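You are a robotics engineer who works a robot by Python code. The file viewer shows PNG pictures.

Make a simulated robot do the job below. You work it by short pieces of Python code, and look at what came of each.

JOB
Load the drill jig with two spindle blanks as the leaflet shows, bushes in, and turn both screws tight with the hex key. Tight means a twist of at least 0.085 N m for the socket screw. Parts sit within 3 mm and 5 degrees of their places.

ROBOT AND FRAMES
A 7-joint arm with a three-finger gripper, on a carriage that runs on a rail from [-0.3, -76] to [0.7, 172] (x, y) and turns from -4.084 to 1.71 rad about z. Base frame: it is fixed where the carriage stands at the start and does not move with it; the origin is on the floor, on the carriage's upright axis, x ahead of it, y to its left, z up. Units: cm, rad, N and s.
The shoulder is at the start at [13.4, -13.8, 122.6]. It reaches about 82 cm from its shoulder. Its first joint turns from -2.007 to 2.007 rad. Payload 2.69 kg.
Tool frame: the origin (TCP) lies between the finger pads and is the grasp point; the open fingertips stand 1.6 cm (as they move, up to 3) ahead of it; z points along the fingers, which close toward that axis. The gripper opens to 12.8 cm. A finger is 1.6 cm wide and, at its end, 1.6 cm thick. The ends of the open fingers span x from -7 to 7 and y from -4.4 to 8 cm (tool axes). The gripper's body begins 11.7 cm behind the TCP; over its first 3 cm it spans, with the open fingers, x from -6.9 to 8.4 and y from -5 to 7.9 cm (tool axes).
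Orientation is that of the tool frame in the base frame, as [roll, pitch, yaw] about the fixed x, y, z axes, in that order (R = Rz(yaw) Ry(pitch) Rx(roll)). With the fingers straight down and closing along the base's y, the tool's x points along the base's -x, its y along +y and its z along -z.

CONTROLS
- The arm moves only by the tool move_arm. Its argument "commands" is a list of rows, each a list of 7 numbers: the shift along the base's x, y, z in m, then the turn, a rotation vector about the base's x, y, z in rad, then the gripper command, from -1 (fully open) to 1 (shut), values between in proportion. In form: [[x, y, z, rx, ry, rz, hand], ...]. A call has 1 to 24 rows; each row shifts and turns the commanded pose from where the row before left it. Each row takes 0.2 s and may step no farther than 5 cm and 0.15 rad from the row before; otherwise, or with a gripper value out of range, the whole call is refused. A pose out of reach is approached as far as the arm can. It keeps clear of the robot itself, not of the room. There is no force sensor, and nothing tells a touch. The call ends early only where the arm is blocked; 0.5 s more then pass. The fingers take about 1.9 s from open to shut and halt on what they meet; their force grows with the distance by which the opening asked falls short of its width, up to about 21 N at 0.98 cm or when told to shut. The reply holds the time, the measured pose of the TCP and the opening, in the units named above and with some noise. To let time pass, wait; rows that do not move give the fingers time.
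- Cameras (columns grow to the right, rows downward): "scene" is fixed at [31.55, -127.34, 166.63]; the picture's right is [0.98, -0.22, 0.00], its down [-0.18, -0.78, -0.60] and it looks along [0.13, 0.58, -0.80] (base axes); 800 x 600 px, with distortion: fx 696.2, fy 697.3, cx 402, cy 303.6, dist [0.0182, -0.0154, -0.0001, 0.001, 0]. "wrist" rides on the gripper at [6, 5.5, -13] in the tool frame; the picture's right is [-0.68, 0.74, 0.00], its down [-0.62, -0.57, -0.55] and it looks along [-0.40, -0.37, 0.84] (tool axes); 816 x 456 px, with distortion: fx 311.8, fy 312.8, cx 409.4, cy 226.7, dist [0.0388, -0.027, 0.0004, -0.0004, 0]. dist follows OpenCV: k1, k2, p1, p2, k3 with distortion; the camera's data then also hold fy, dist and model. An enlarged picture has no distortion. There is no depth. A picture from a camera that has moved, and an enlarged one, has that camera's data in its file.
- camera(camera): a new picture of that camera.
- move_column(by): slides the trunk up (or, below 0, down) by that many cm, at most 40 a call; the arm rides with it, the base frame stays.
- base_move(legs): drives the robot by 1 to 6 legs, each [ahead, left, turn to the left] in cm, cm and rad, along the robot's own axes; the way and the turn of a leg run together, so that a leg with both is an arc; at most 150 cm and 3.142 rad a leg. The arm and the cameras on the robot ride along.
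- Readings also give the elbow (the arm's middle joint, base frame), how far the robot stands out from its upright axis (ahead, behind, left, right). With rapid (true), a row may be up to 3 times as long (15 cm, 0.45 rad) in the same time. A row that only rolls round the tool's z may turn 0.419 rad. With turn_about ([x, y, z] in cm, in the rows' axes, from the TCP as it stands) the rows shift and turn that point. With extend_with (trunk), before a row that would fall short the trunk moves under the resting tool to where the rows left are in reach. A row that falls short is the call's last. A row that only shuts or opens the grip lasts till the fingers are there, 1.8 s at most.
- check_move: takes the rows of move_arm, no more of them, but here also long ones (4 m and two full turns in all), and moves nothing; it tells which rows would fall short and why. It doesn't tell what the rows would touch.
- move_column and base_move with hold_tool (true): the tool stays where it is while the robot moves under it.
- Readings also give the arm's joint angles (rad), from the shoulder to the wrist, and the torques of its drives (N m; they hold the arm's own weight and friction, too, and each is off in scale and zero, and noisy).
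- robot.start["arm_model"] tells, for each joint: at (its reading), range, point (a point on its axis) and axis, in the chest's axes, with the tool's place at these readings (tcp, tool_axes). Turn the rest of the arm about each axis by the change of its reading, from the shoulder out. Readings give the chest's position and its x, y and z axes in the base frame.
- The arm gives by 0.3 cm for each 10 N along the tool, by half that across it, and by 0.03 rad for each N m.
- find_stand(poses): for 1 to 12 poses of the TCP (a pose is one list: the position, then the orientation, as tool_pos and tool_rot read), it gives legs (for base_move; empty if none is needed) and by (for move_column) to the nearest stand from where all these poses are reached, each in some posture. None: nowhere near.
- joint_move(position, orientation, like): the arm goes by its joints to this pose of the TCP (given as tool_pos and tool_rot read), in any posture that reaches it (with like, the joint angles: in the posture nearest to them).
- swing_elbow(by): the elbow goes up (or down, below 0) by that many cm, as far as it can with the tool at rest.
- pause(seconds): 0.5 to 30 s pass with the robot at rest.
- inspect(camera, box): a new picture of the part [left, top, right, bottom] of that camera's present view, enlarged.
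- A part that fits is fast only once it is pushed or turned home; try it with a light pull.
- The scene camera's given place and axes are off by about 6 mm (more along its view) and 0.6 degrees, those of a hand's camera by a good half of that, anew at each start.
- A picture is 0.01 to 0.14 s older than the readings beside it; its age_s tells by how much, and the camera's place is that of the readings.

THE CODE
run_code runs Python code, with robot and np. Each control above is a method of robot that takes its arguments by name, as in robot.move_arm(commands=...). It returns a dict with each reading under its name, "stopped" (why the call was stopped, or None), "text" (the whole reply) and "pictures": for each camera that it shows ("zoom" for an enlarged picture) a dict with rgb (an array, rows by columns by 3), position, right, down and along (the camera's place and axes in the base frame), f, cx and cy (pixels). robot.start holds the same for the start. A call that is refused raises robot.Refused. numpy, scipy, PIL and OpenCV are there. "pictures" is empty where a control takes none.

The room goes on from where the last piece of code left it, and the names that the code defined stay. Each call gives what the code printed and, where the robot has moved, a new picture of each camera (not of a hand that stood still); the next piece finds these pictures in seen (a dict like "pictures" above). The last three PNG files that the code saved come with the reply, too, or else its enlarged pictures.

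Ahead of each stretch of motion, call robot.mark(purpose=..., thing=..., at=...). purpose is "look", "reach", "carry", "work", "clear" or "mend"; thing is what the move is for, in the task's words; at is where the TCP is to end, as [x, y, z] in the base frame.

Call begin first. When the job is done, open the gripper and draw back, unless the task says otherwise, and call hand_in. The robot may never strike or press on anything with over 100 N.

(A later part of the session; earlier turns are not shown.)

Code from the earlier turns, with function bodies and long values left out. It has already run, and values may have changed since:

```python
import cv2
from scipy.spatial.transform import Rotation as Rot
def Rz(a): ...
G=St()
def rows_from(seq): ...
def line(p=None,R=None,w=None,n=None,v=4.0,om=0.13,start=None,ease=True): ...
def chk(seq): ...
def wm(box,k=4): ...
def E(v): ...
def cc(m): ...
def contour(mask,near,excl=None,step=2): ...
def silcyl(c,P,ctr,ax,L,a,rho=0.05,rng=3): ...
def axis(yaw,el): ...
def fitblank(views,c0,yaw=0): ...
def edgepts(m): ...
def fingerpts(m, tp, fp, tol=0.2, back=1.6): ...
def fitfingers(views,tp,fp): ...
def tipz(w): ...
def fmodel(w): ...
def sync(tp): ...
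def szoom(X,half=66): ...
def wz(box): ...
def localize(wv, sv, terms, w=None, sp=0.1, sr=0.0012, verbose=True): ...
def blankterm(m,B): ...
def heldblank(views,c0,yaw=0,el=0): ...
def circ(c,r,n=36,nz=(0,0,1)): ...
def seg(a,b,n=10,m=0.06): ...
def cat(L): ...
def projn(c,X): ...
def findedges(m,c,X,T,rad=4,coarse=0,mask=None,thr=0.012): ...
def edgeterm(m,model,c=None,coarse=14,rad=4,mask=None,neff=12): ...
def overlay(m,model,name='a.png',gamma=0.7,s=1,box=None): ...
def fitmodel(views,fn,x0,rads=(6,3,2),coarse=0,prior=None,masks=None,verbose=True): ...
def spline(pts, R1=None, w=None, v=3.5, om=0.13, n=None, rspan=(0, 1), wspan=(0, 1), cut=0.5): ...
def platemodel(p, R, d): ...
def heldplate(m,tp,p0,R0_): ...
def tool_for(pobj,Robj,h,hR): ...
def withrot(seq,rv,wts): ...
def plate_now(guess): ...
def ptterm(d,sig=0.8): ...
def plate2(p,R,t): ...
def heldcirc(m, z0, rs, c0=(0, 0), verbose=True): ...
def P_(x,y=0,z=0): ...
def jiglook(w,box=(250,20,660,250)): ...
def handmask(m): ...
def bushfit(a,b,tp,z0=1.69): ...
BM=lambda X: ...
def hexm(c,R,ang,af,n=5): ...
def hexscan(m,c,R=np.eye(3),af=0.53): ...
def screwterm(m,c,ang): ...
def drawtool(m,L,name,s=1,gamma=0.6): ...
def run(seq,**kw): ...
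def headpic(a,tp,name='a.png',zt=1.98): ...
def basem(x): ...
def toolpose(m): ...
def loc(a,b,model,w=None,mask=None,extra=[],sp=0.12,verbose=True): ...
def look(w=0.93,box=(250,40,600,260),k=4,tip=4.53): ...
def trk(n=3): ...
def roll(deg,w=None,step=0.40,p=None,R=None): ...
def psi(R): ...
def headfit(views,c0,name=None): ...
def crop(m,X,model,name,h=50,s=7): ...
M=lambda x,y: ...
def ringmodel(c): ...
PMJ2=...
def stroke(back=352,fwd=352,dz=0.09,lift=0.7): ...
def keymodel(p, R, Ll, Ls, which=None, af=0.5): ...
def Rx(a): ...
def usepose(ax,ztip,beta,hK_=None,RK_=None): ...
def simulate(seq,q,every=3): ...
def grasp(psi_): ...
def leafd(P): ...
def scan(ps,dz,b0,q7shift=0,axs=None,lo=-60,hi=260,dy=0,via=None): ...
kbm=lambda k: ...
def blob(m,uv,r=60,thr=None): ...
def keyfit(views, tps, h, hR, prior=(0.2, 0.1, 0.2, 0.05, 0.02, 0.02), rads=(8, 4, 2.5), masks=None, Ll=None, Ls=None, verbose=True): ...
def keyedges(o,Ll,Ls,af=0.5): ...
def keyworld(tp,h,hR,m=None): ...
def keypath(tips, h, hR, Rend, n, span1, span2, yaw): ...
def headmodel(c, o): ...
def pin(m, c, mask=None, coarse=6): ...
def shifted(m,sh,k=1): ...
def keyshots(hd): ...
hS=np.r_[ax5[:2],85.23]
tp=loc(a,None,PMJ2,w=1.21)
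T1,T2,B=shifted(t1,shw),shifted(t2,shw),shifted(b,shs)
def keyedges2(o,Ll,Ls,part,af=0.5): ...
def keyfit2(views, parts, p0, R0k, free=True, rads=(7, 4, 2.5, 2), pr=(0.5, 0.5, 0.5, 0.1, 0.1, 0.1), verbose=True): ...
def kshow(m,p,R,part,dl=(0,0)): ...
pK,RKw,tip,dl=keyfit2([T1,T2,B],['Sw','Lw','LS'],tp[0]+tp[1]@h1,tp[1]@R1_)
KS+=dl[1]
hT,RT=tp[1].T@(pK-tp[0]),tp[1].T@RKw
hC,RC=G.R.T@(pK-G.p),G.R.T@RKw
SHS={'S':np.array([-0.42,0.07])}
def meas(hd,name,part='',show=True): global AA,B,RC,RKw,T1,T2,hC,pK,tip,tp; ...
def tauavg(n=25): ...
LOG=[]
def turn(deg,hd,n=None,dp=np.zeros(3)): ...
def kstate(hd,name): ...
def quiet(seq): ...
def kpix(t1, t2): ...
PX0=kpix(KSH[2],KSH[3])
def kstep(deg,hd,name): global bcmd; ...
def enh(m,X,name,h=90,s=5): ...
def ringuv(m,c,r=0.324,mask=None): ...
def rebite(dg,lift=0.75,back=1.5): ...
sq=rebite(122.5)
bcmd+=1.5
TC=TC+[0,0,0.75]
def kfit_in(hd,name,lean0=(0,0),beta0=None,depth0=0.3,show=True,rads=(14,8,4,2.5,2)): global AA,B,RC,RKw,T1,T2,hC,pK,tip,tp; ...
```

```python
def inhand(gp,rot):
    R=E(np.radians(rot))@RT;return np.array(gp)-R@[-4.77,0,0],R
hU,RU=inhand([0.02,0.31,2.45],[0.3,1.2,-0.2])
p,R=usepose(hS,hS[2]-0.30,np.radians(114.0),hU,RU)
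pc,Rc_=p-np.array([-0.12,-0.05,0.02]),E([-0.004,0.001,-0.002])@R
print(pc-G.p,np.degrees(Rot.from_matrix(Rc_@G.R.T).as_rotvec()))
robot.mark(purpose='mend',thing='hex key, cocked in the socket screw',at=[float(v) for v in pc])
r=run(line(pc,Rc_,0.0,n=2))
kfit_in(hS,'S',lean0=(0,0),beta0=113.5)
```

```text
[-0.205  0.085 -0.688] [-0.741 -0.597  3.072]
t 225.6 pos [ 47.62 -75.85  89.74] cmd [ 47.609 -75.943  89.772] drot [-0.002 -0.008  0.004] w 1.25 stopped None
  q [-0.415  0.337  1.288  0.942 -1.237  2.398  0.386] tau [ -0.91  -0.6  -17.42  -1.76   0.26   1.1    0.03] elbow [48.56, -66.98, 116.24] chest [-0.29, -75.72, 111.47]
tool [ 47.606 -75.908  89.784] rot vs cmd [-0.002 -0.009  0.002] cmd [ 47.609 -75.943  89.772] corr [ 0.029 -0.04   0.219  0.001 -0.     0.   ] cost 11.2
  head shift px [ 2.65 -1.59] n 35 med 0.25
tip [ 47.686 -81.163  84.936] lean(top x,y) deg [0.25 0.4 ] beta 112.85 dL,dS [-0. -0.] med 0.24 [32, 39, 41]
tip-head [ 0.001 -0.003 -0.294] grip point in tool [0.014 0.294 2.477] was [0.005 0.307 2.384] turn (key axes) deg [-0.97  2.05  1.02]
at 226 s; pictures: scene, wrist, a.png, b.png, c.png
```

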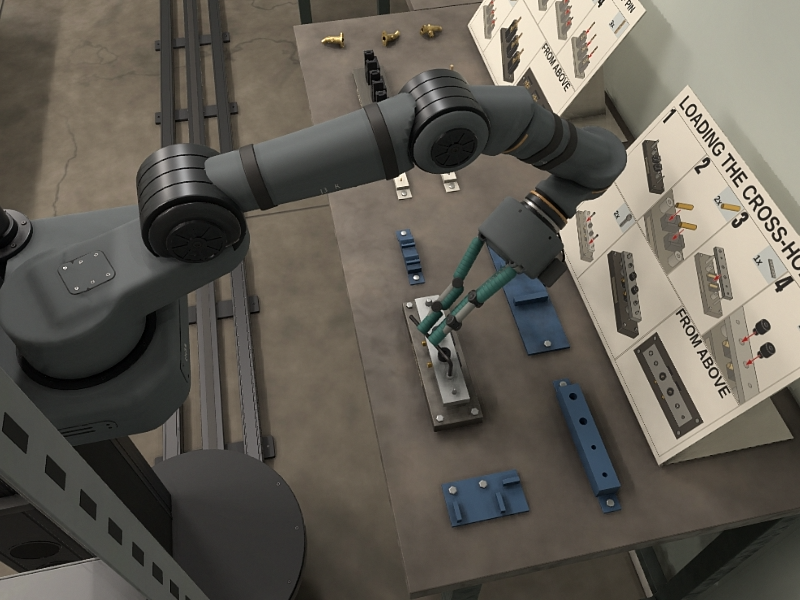

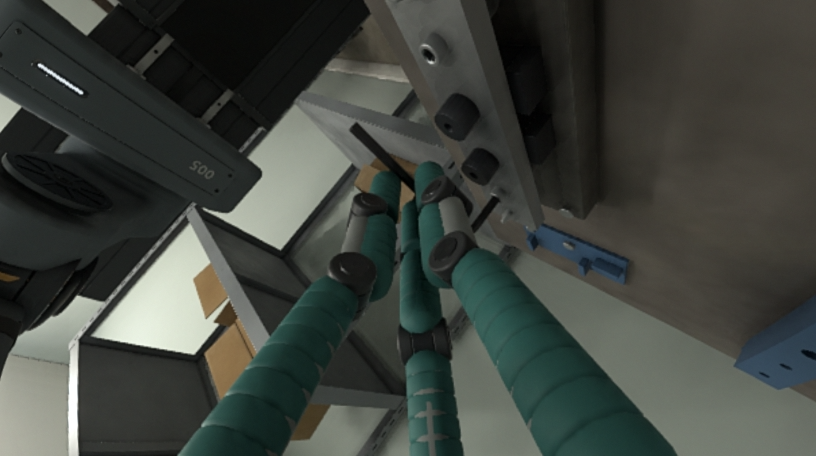

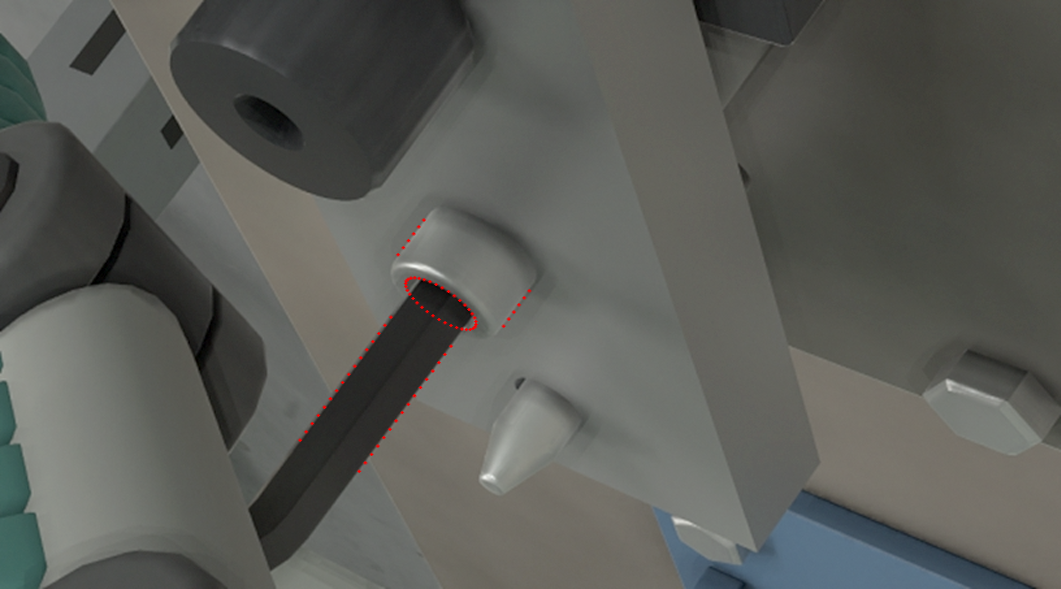

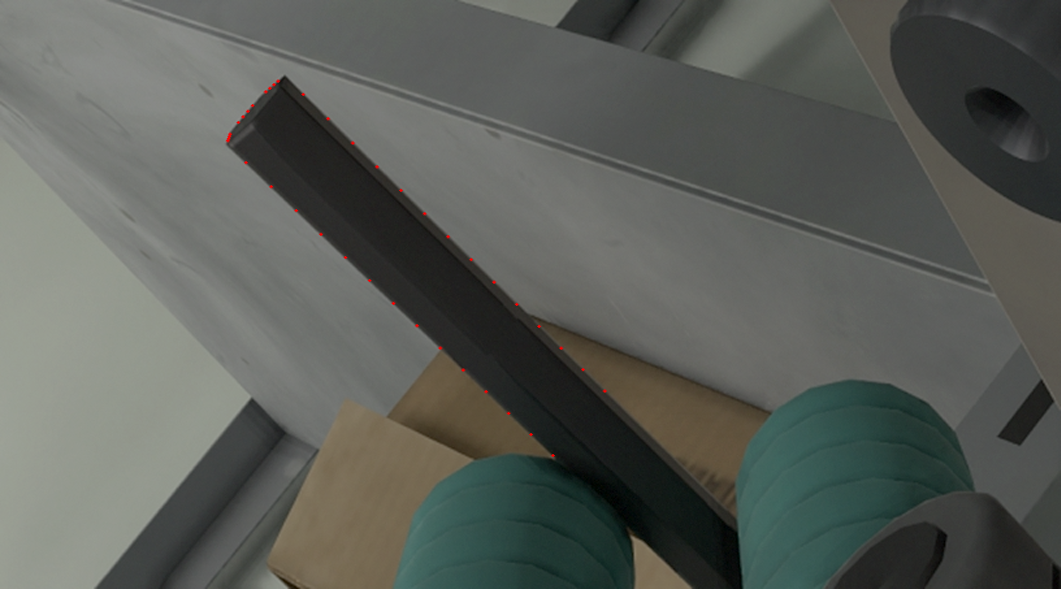

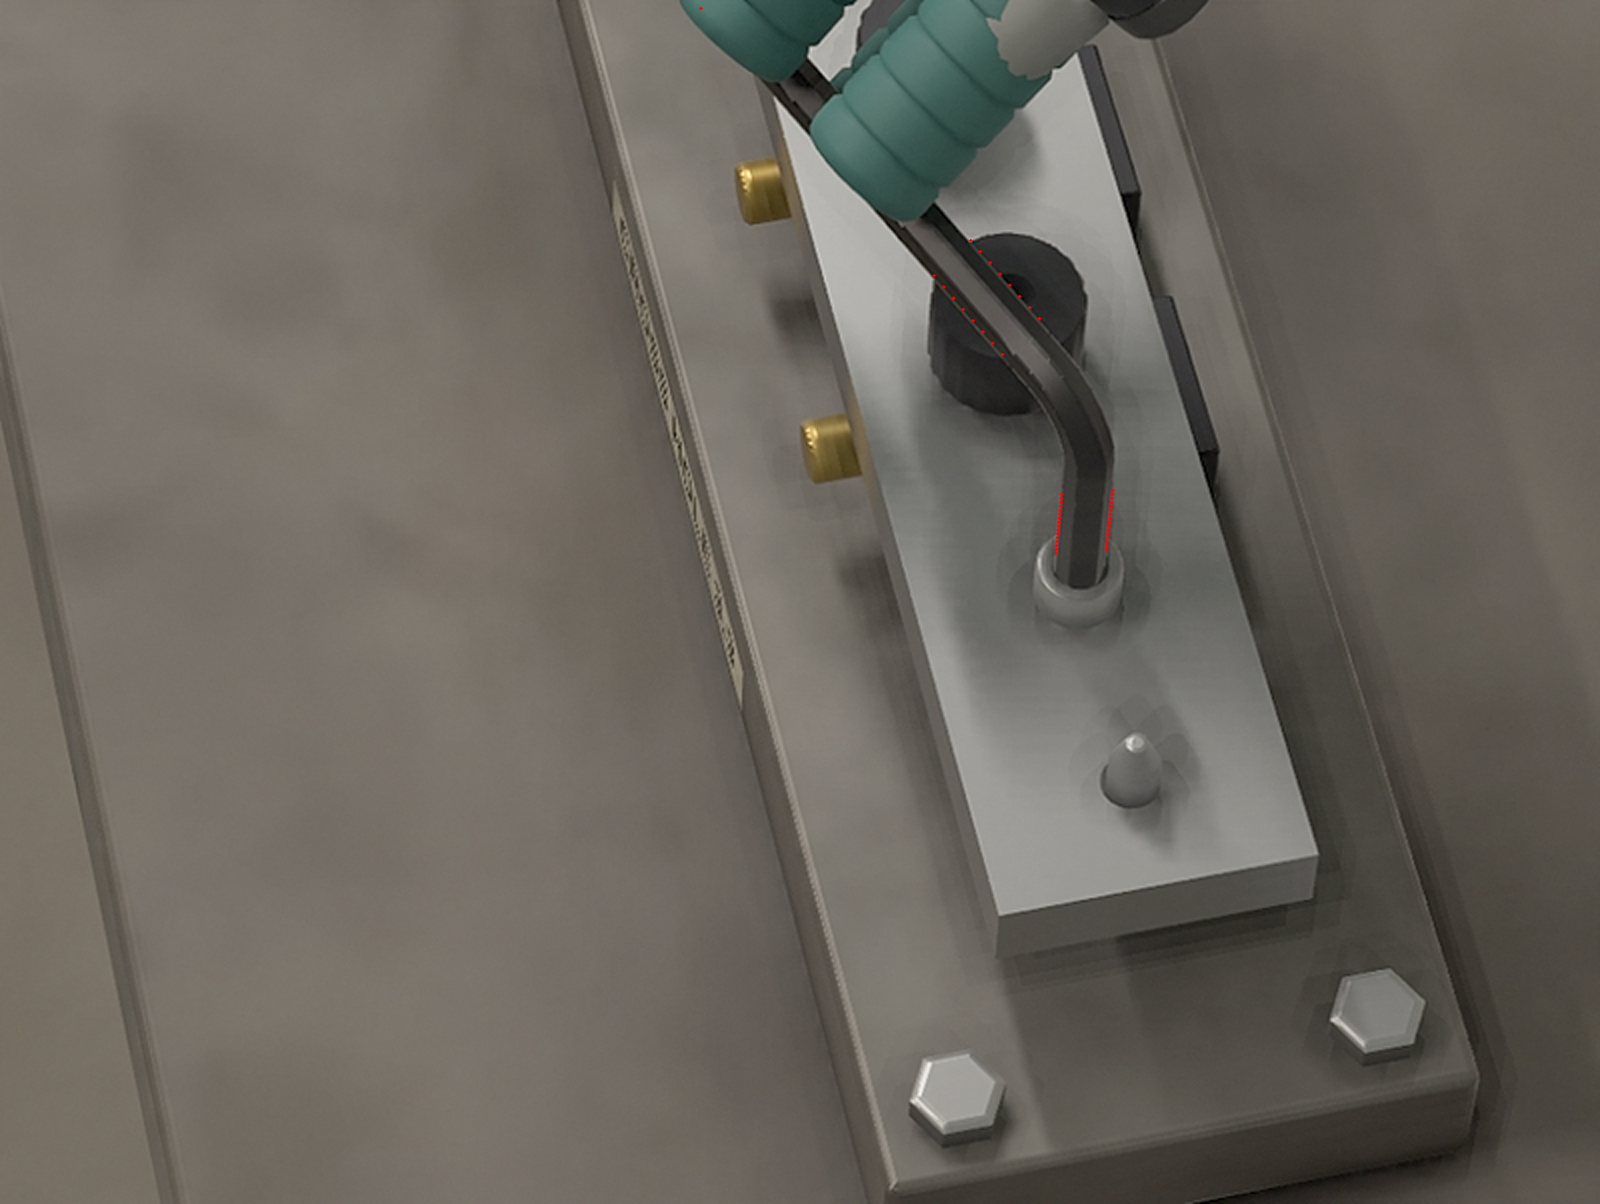

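```python
def liftkey(dz,up_deg,yaw=0.0):
    g=pK+RKw@[-4.77,0,0];axis=np.cross(RKw[:,0],[0,0,1.]);axis/=np.linalg.norm(axis)   # turning about it raises the tip end
    Q=E(axis*np.radians(up_deg));tipc=g+Q@(tip-g);sh=np.r_[(tip-tipc)[:2],dz]
    assert up_deg==0 or (tipc[2]-tip[2])*up_deg>0
    p,R=g+Q@(G.p-g)+sh,Q@G.R;Y=Rz(np.radians(yaw));return tip+Y@(p-tip),Y@R
p,R=liftkey(0.17,0.7,0.3)
r=run([(p,R,0.0)])
kfit_in(hS,'S',lean0=(0,0),beta0=113,depth0=0.2)
```

```text
t 226.3 pos [ 47.63 -75.79  89.73] cmd [ 47.559 -75.89   89.942] drot [ 0.004 -0.005  0.003] w 1.25 stopped None
  q [-0.426  0.347  1.281  0.955 -1.232  2.384  0.394] tau [ -0.9   -0.55 -17.31  -1.64   0.12   1.25   0.13] elbow [48.35, -66.78, 116.02] chest [-0.28, -75.72, 111.46]
tool [ 47.514 -75.939  89.825] rot vs cmd [ 0.006 -0.006  0.004] cmd [ 47.559 -75.89   89.942] corr [-0.    -0.013  0.096  0.    -0.    -0.   ] cost 11.6
  head shift px [ 2.98 -1.63] n 35 med 0.01
tip [ 47.685 -81.17   84.959] lean(top x,y) deg [-0.72 -0.14] beta 113.36 dL,dS [-0. -0.] med 0.34 [32, 39, 46]
tip-head [ 0.    -0.01  -0.271] grip point in tool [0.014 0.293 2.493] was [0.005 0.307 2.384] turn (key axes) deg [0.11 1.96 1.33]
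at 226 s; pictures: scene, wrist, a.png, b.png, c.png
```

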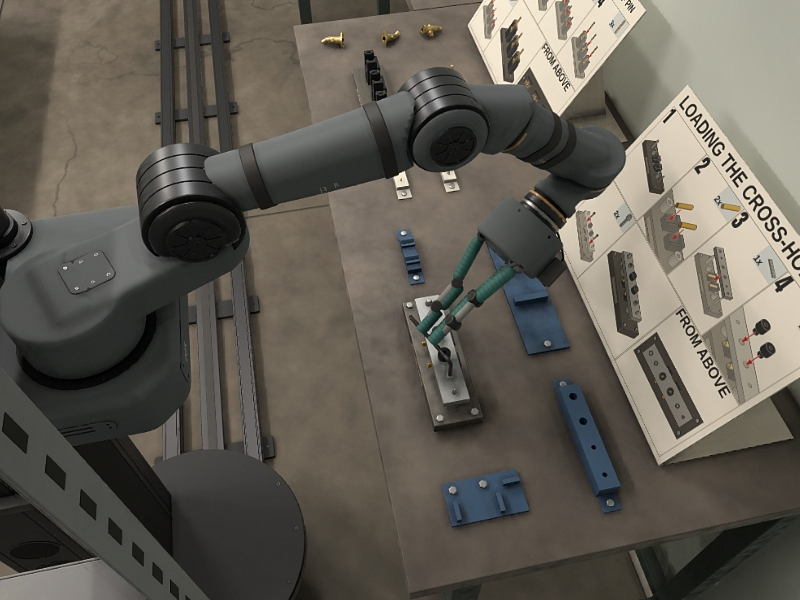

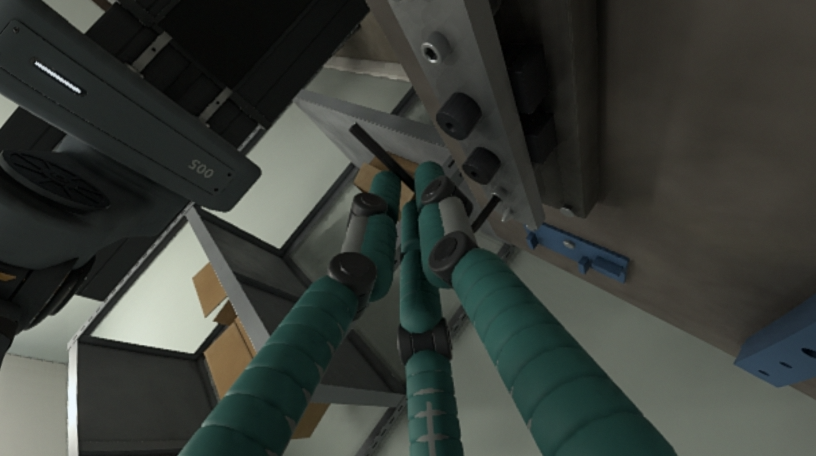

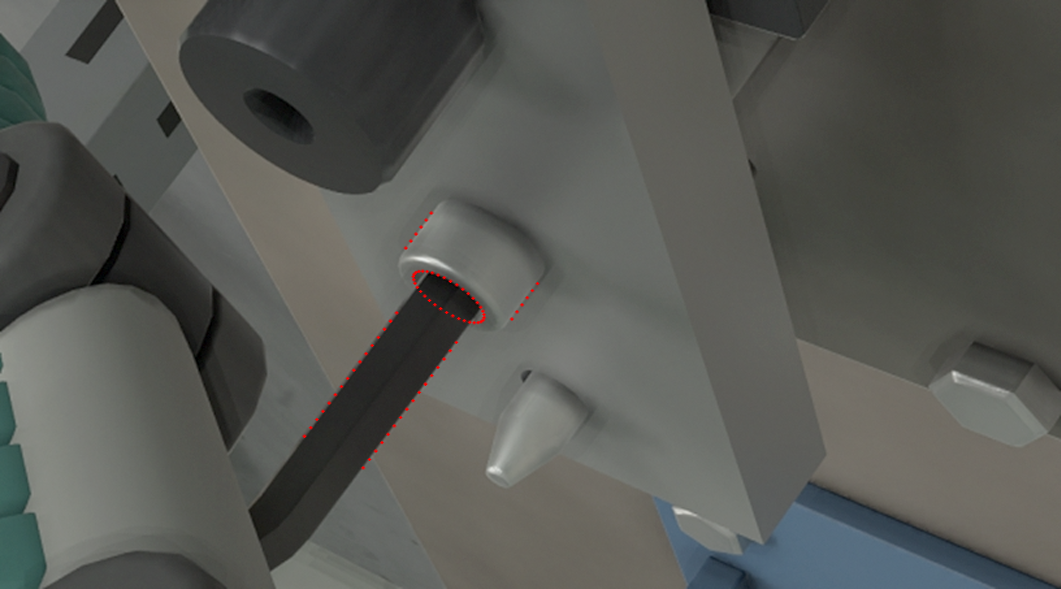

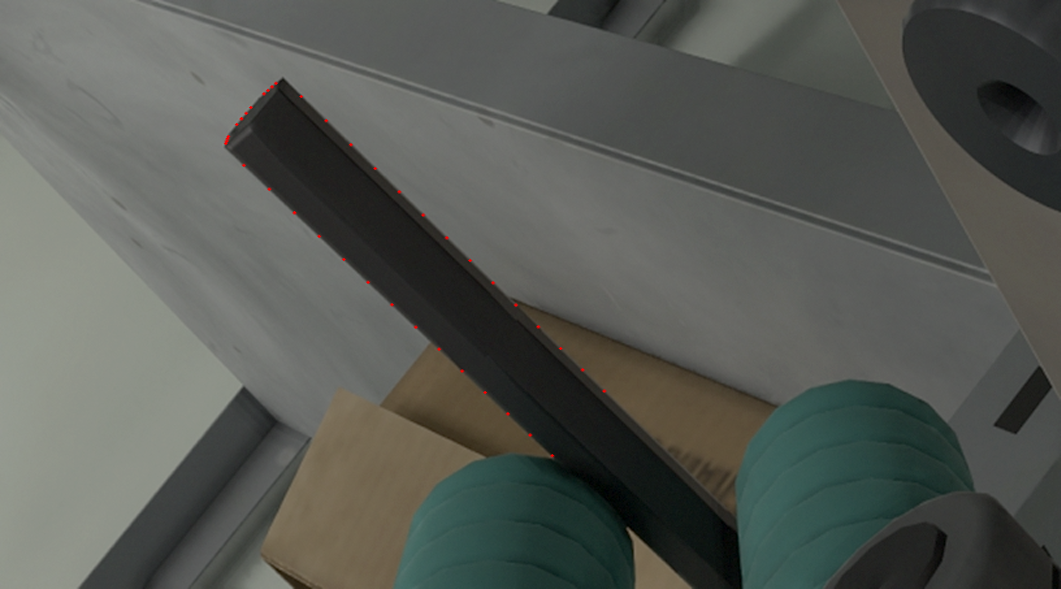

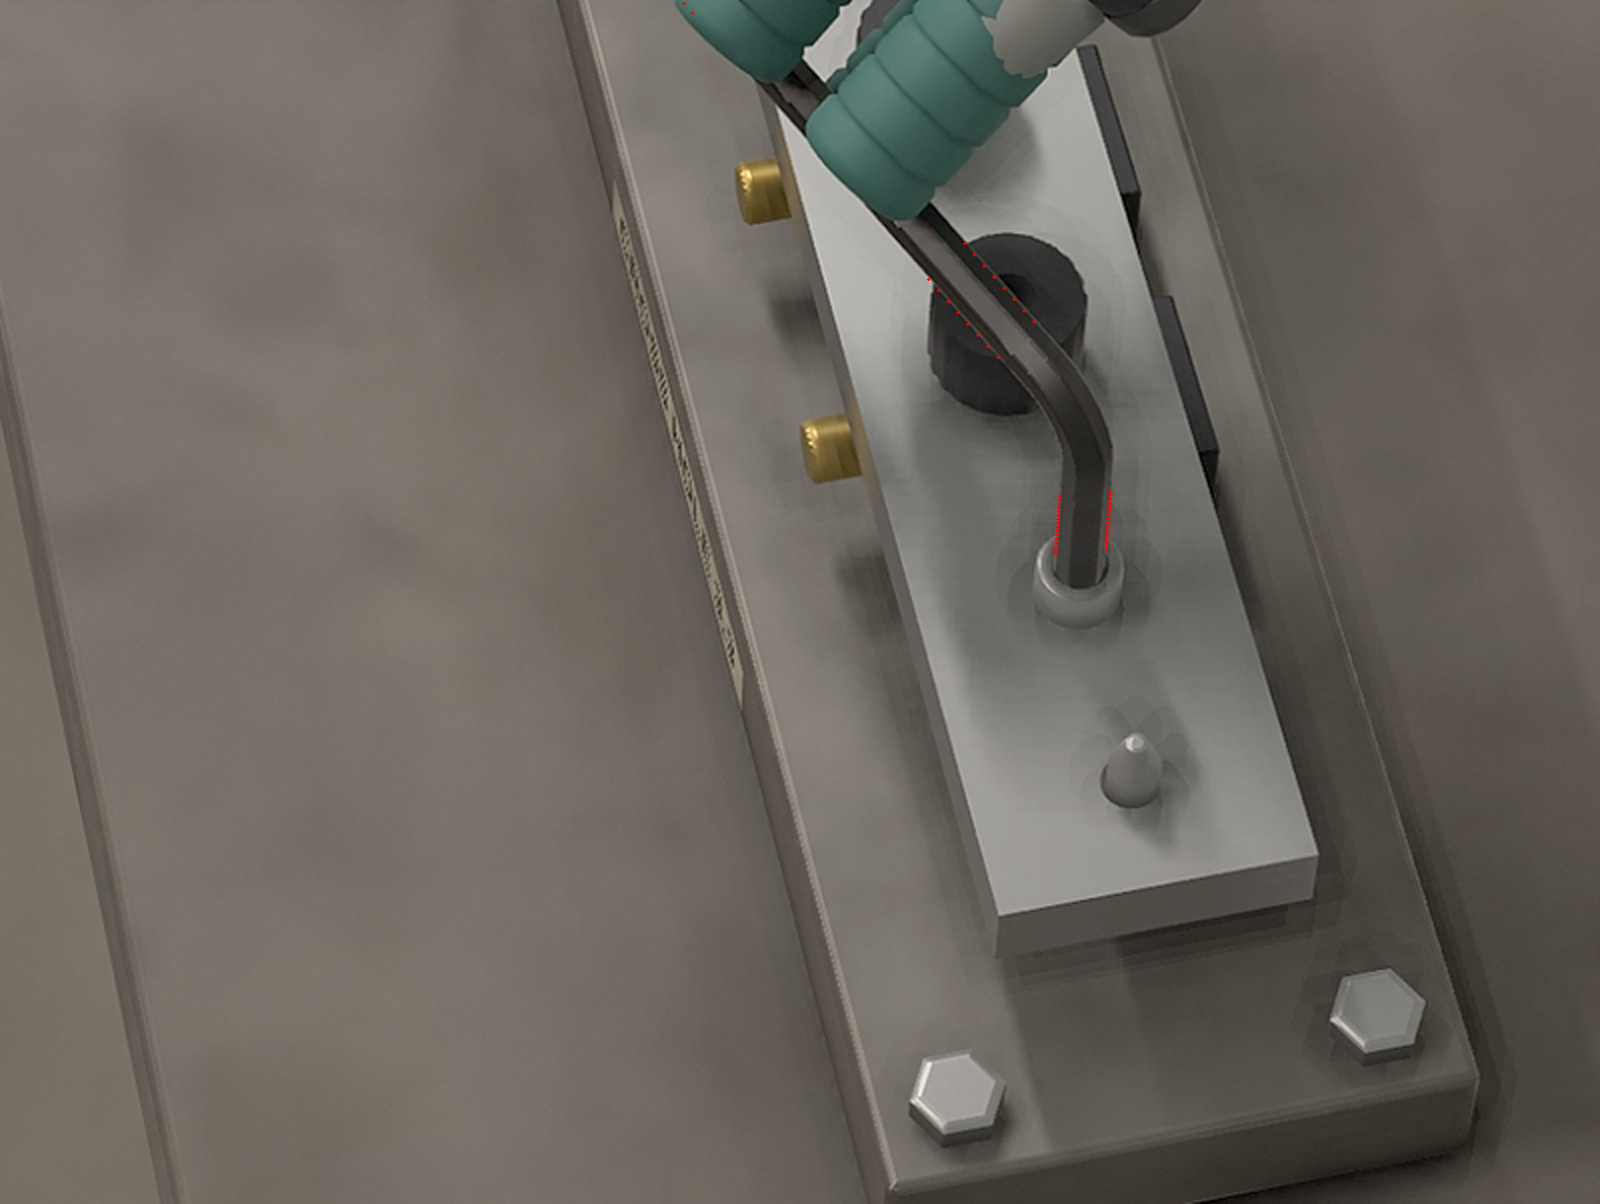

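```python
p,R=liftkey(0.15,0.6,0.0)
r=run([(p,R,0.0)])
kfit_in(hS,'S',lean0=(0,0),beta0=113,depth0=0.15)
```

```text
t 227.1 pos [ 47.5  -75.74  89.98] cmd [ 47.538 -75.842  90.09 ] drot [0.004 0.001 0.003] w 1.25 stopped None
  q [-0.429  0.346  1.274  0.965 -1.239  2.389  0.401] tau [ -0.68  -1.22 -17.15  -2.74  -0.05   0.78  -0.02] elbow [48.43, -66.91, 116.43] chest [-0.29, -75.72, 111.46]
tool [ 47.42  -75.794  90.122] rot vs cmd [0.003 0.    0.004] cmd [ 47.538 -75.842  90.09 ] corr [-0.028 -0.181  0.067  0.002 -0.     0.   ] cost 10.4
  head shift px [ 3.34 -2.2 ] n 35 med 0.26
tip [ 47.542 -81.156  85.132] lean(top x,y) deg [-0.02  1.27] beta 115.36 dL,dS [-0.  0.] med 0.37 [32, 23, 35]
tip-head [-0.143  0.004 -0.098] grip point in tool [-0.001  0.385  2.766] was [0.005 0.307 2.384] turn (key axes) deg [-0.69 -0.02  0.95]
at 227 s; pictures: scene, wrist, a.png, b.png, c.png
```

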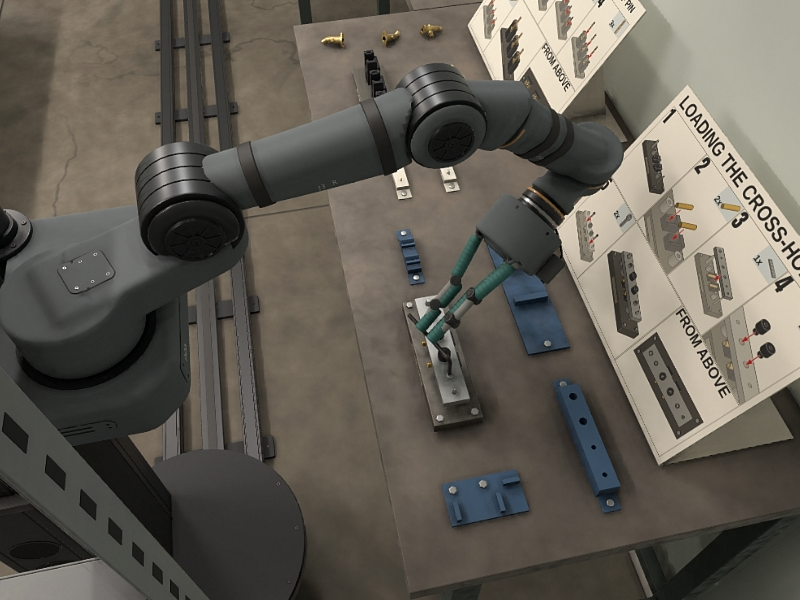

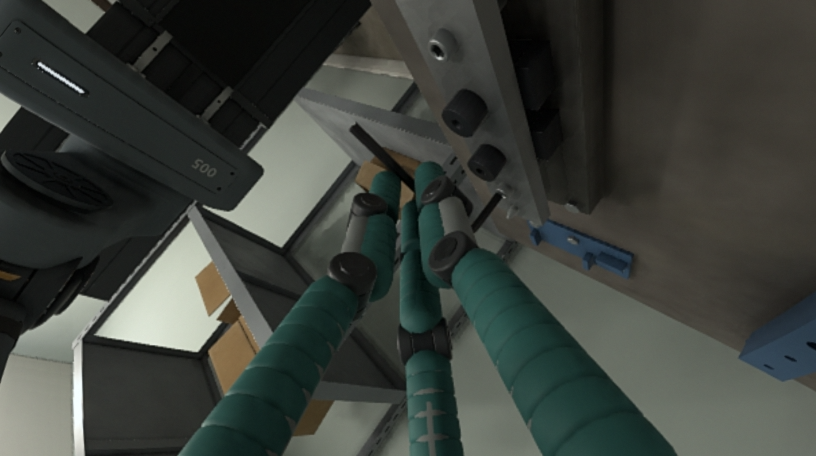

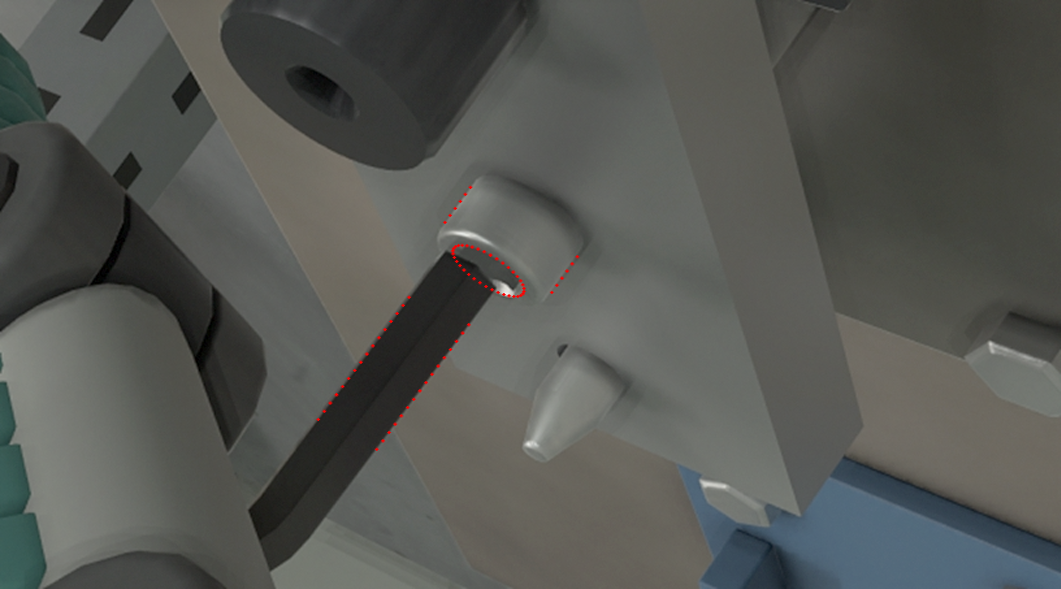

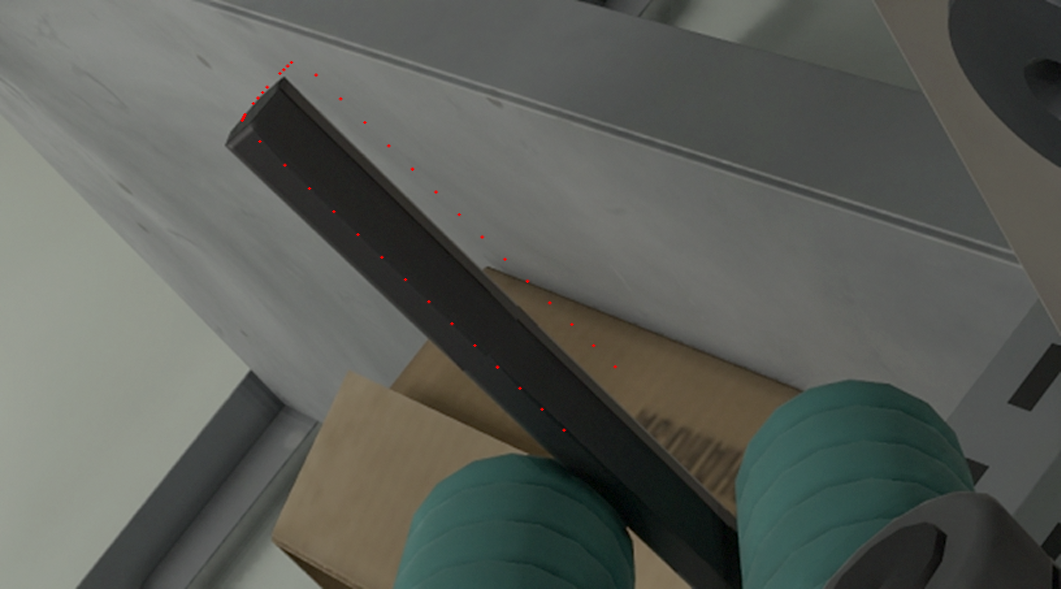

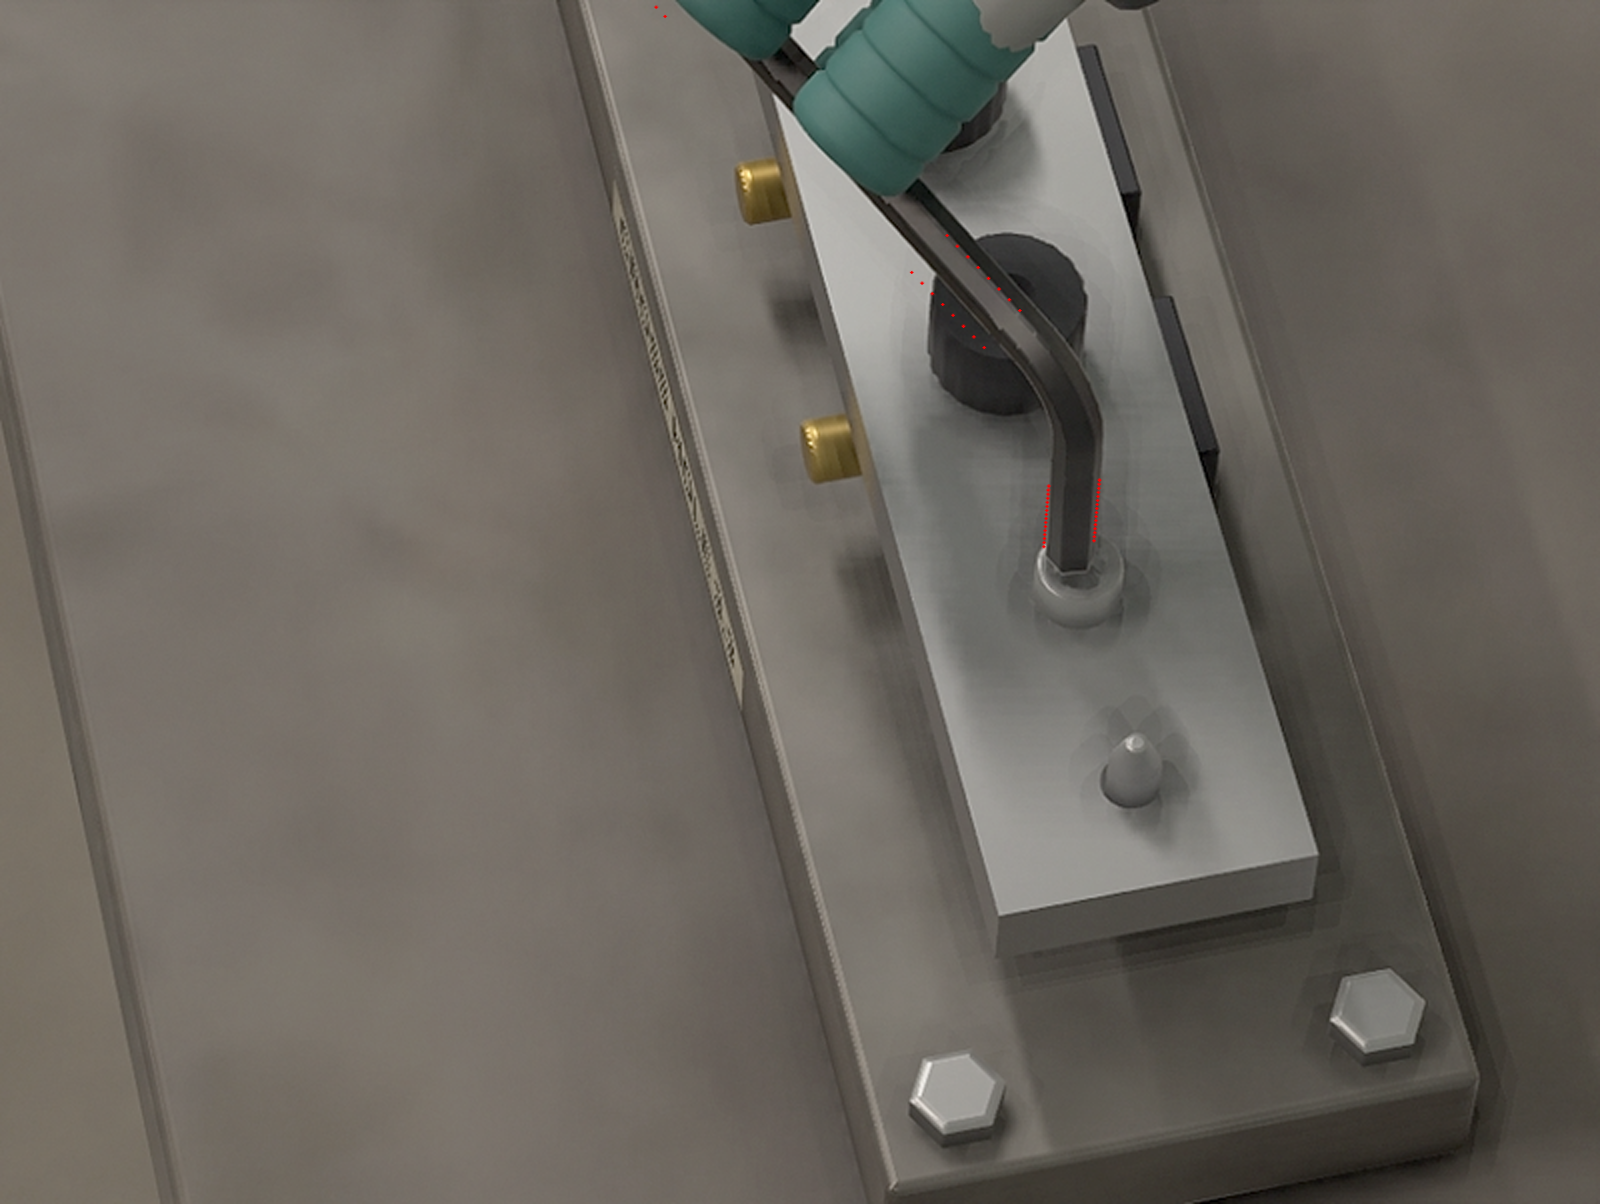

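```python
def keyshots(hd):
    R=G.R@RT;mid=hd+R[:,0]*-2.8+[0,0,2.0]
    a=wm([330,40,760,330],4);b=szoom(mid,half=66)
    t1=wz([435,162,571,238]);t2=wz([320,112,456,188]);return a,b,t1,t2
def kfree(hd,name,h0=None,R0k=None,show=True,pinw=True):
    global tp,pK,RKw,tip,hC,RC,T1,T2,B,AA
    a,b,t1,t2=keyshots(hd);AA=a
    tp=loc(a,None,PMJ2,w=1.21)
    for t in (t1,t2): t['fit']=a['fit']
    pk0,Rk0=tp[0]+tp[1]@(hT if h0 is None else h0),tp[1]@(RT if R0k is None else R0k)
    def kmask(m):
        c=cc(m);X=np.array([pk0+Rk0@[0.29*np.cos(k*np.pi/3)*1.25,y,0.29*np.sin(k*np.pi/3)*1.25] for k in range(6) for y in (0.5,KS+0.05)])
        mk=np.zeros(m['rgb'].shape[:2],np.uint8);cv2.fillConvexPoly(mk,cv2.convexHull(projn(c,X).astype(np.int32)),1);return mk>0
    shw=pin(t1,hd,kmask(t1),coarse=4) if pinw else SHS['w'];SHS['w']=shw
    T1,T2,B=shifted(t1,shw),shifted(t2,shw),shifted(b,SHS[name])
    pK,RKw,tip,_=keyfit2([T1,T2,B],['Sw','Lw','LS'],pk0,Rk0,free=False,rads=(8,5,3,2))
    gp=tp[1].T@(pK+RKw@[-4.77,0,0]-tp[0])
    print('tip-head',(tip-hd).round(3),'grip point in tool',gp.round(3),'turn from first grip (tool axes) deg',np.degrees(Rot.from_matrix(tp[1].T@RKw@RT0.T).as_rotvec()).round(2))
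    hC,RC=G.R.T@(pK-G.p),G.R.T@RKw
    if show:
        crop(T1,hd+[0,0,0.3],cat([headmodel(hd,T1['position']),kshow(T1,pK,RKw,'Sw')]),'a.png',h=90,s=4);overlay(T2,kshow(T2,pK,RKw,'Lw'),'b.png',s=1.0);overlay(B,cat([headmodel(hd,B['position']),kshow(B,pK,RKw,'LS')]),'c.png',s=2)
hT0,RT0=hT.copy(),RT.copy()
hU,RU=inhand([0.014,0.293,2.48],[0.5,2.3,0.0])
kfree(hS,'S',hU,RU)
```

```text
tool [ 47.426 -75.787  90.124] rot vs cmd [0.003 0.    0.004] cmd [ 47.538 -75.842  90.09 ] corr [-0.022 -0.174  0.07   0.002 -0.    -0.   ] cost 10.4
  head shift px [ 3.3  -2.12] n 35 med 0.24
tip [ 47.583 -81.092  85.35 ] lean(top x,y) deg [-0.41  0.9 ] beta 113.48 dL,dS [-0. -0.] med 0.25 [47, 39, 93]
tip-head [-0.102  0.068  0.12 ] grip point in tool [0.015 0.284 2.49 ] turn from first grip (tool axes) deg [ 0.19  2.15 -0.  ]
at 227 s; pictures: a.png, b.png, c.png
```

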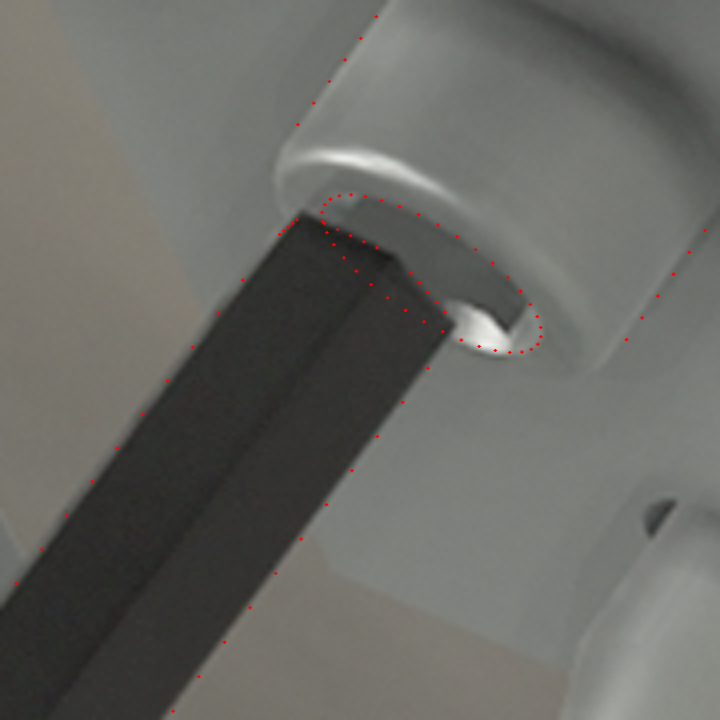

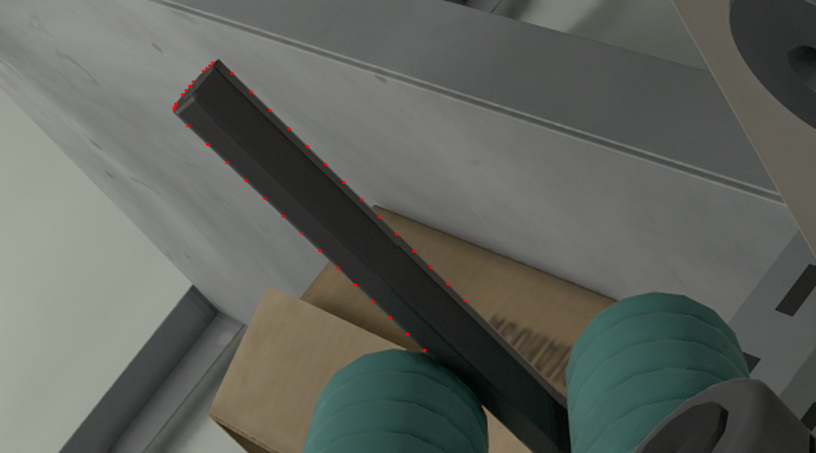

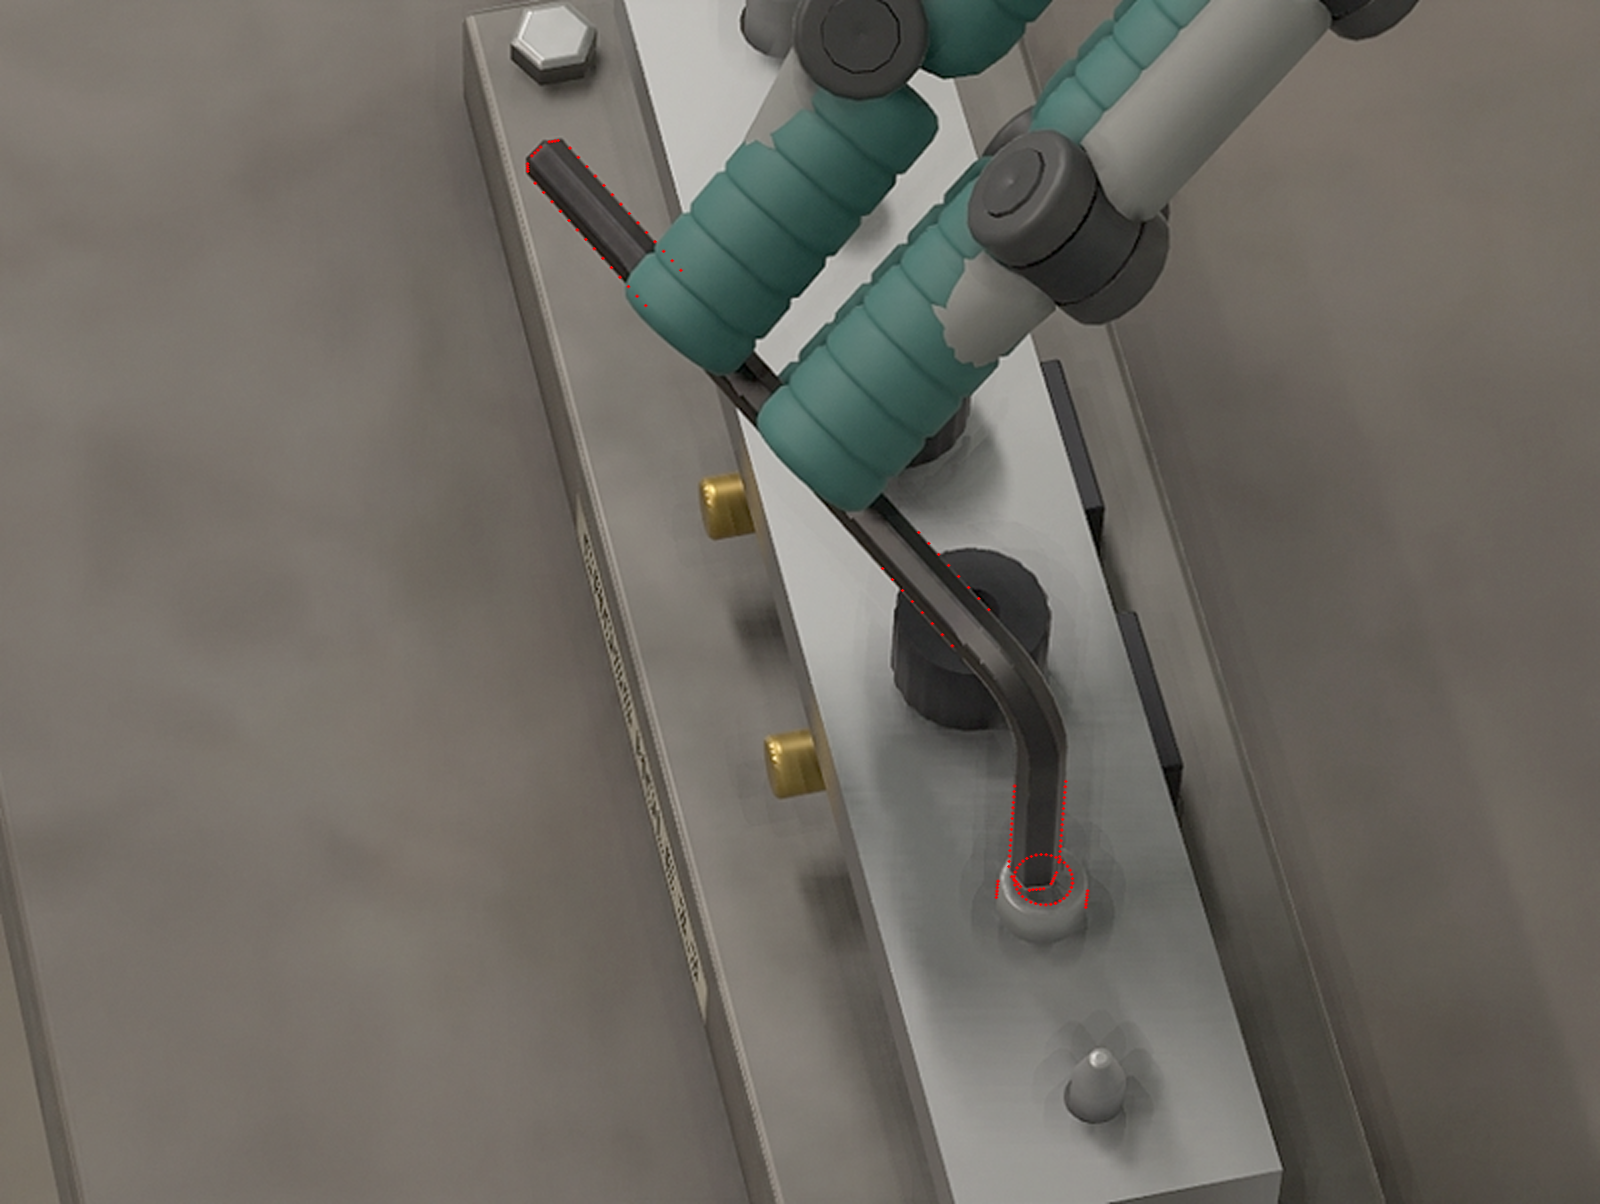

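```python
hT,RT=tp[1].T@(pK-tp[0]),tp[1].T@RKw;VS1=(AA,T1,B)
def swing(hd,b0,b1,ztip,off=np.zeros(3),first=True):
    n=int(np.ceil(abs(b1-b0)/7.6))+1;wt=np.r_[0.45,np.ones(n-2),0.55];f=np.cumsum(wt)/wt.sum();out=[]
    for s_ in f:
        p,R=usepose(hd,ztip,np.radians(b0+(b1-b0)*s_),hT,RT);out.append((p-off*s_,R,0.0))
    return out
sq=swing(hS,113.5,233,hS[2]+0.6,np.array([0,-0.08,0]));chk(sq);print(len(sq),np.array(rows_from(sq))[:2].round(4))
robot.mark(purpose='work',thing='hex key, new bite in the socket screw',at=[float(v) for v in sq[-1][0]])
r=run(sq)
kfree(hS,'S')
```

```text
every row is in reach
17 [[-0.003 -0.001  0.006  0.018  0.008  0.063  1.   ]
 [-0.007 -0.001  0.    -0.     0.     0.13   1.   ]]
t 232.1 pos [ 43.15 -83.65  90.75] cmd [ 43.194 -83.763  90.687] drot [ 0.005  0.001 -0.001] w 1.25 stopped None
  q [ 1.168 -2.208  0.806  2.487 -1.922  1.19   1.45 ] tau [ -0.63  -0.85 -10.58   0.55   0.48   1.58  -0.05] elbow [23.73, -70.2, 128.89] chest [-0.31, -75.72, 111.57]
tool [ 43.291 -83.819  90.726] rot vs cmd [ 0.005  0.002 -0.001] cmd [ 43.194 -83.763  90.687] corr [ 0.011 -0.125  0.136 -0.001  0.001  0.   ] cost 10.6
  head shift px [ 0.11 -3.87] n 41 med 0.24
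tip [ 47.809 -81.085  85.866] lean(top x,y) deg [ 0.03 -0.26] beta 232.87 dL,dS [0. 0.] med 0.16 [47, 37, 80]
tip-head [0.124 0.075 0.636] grip point in tool [-0.029  0.296  2.495] turn from first grip (tool axes) deg [0.25 2.2  0.06]
at 232 s; pictures: scene, wrist, a.png, b.png, c.png
```

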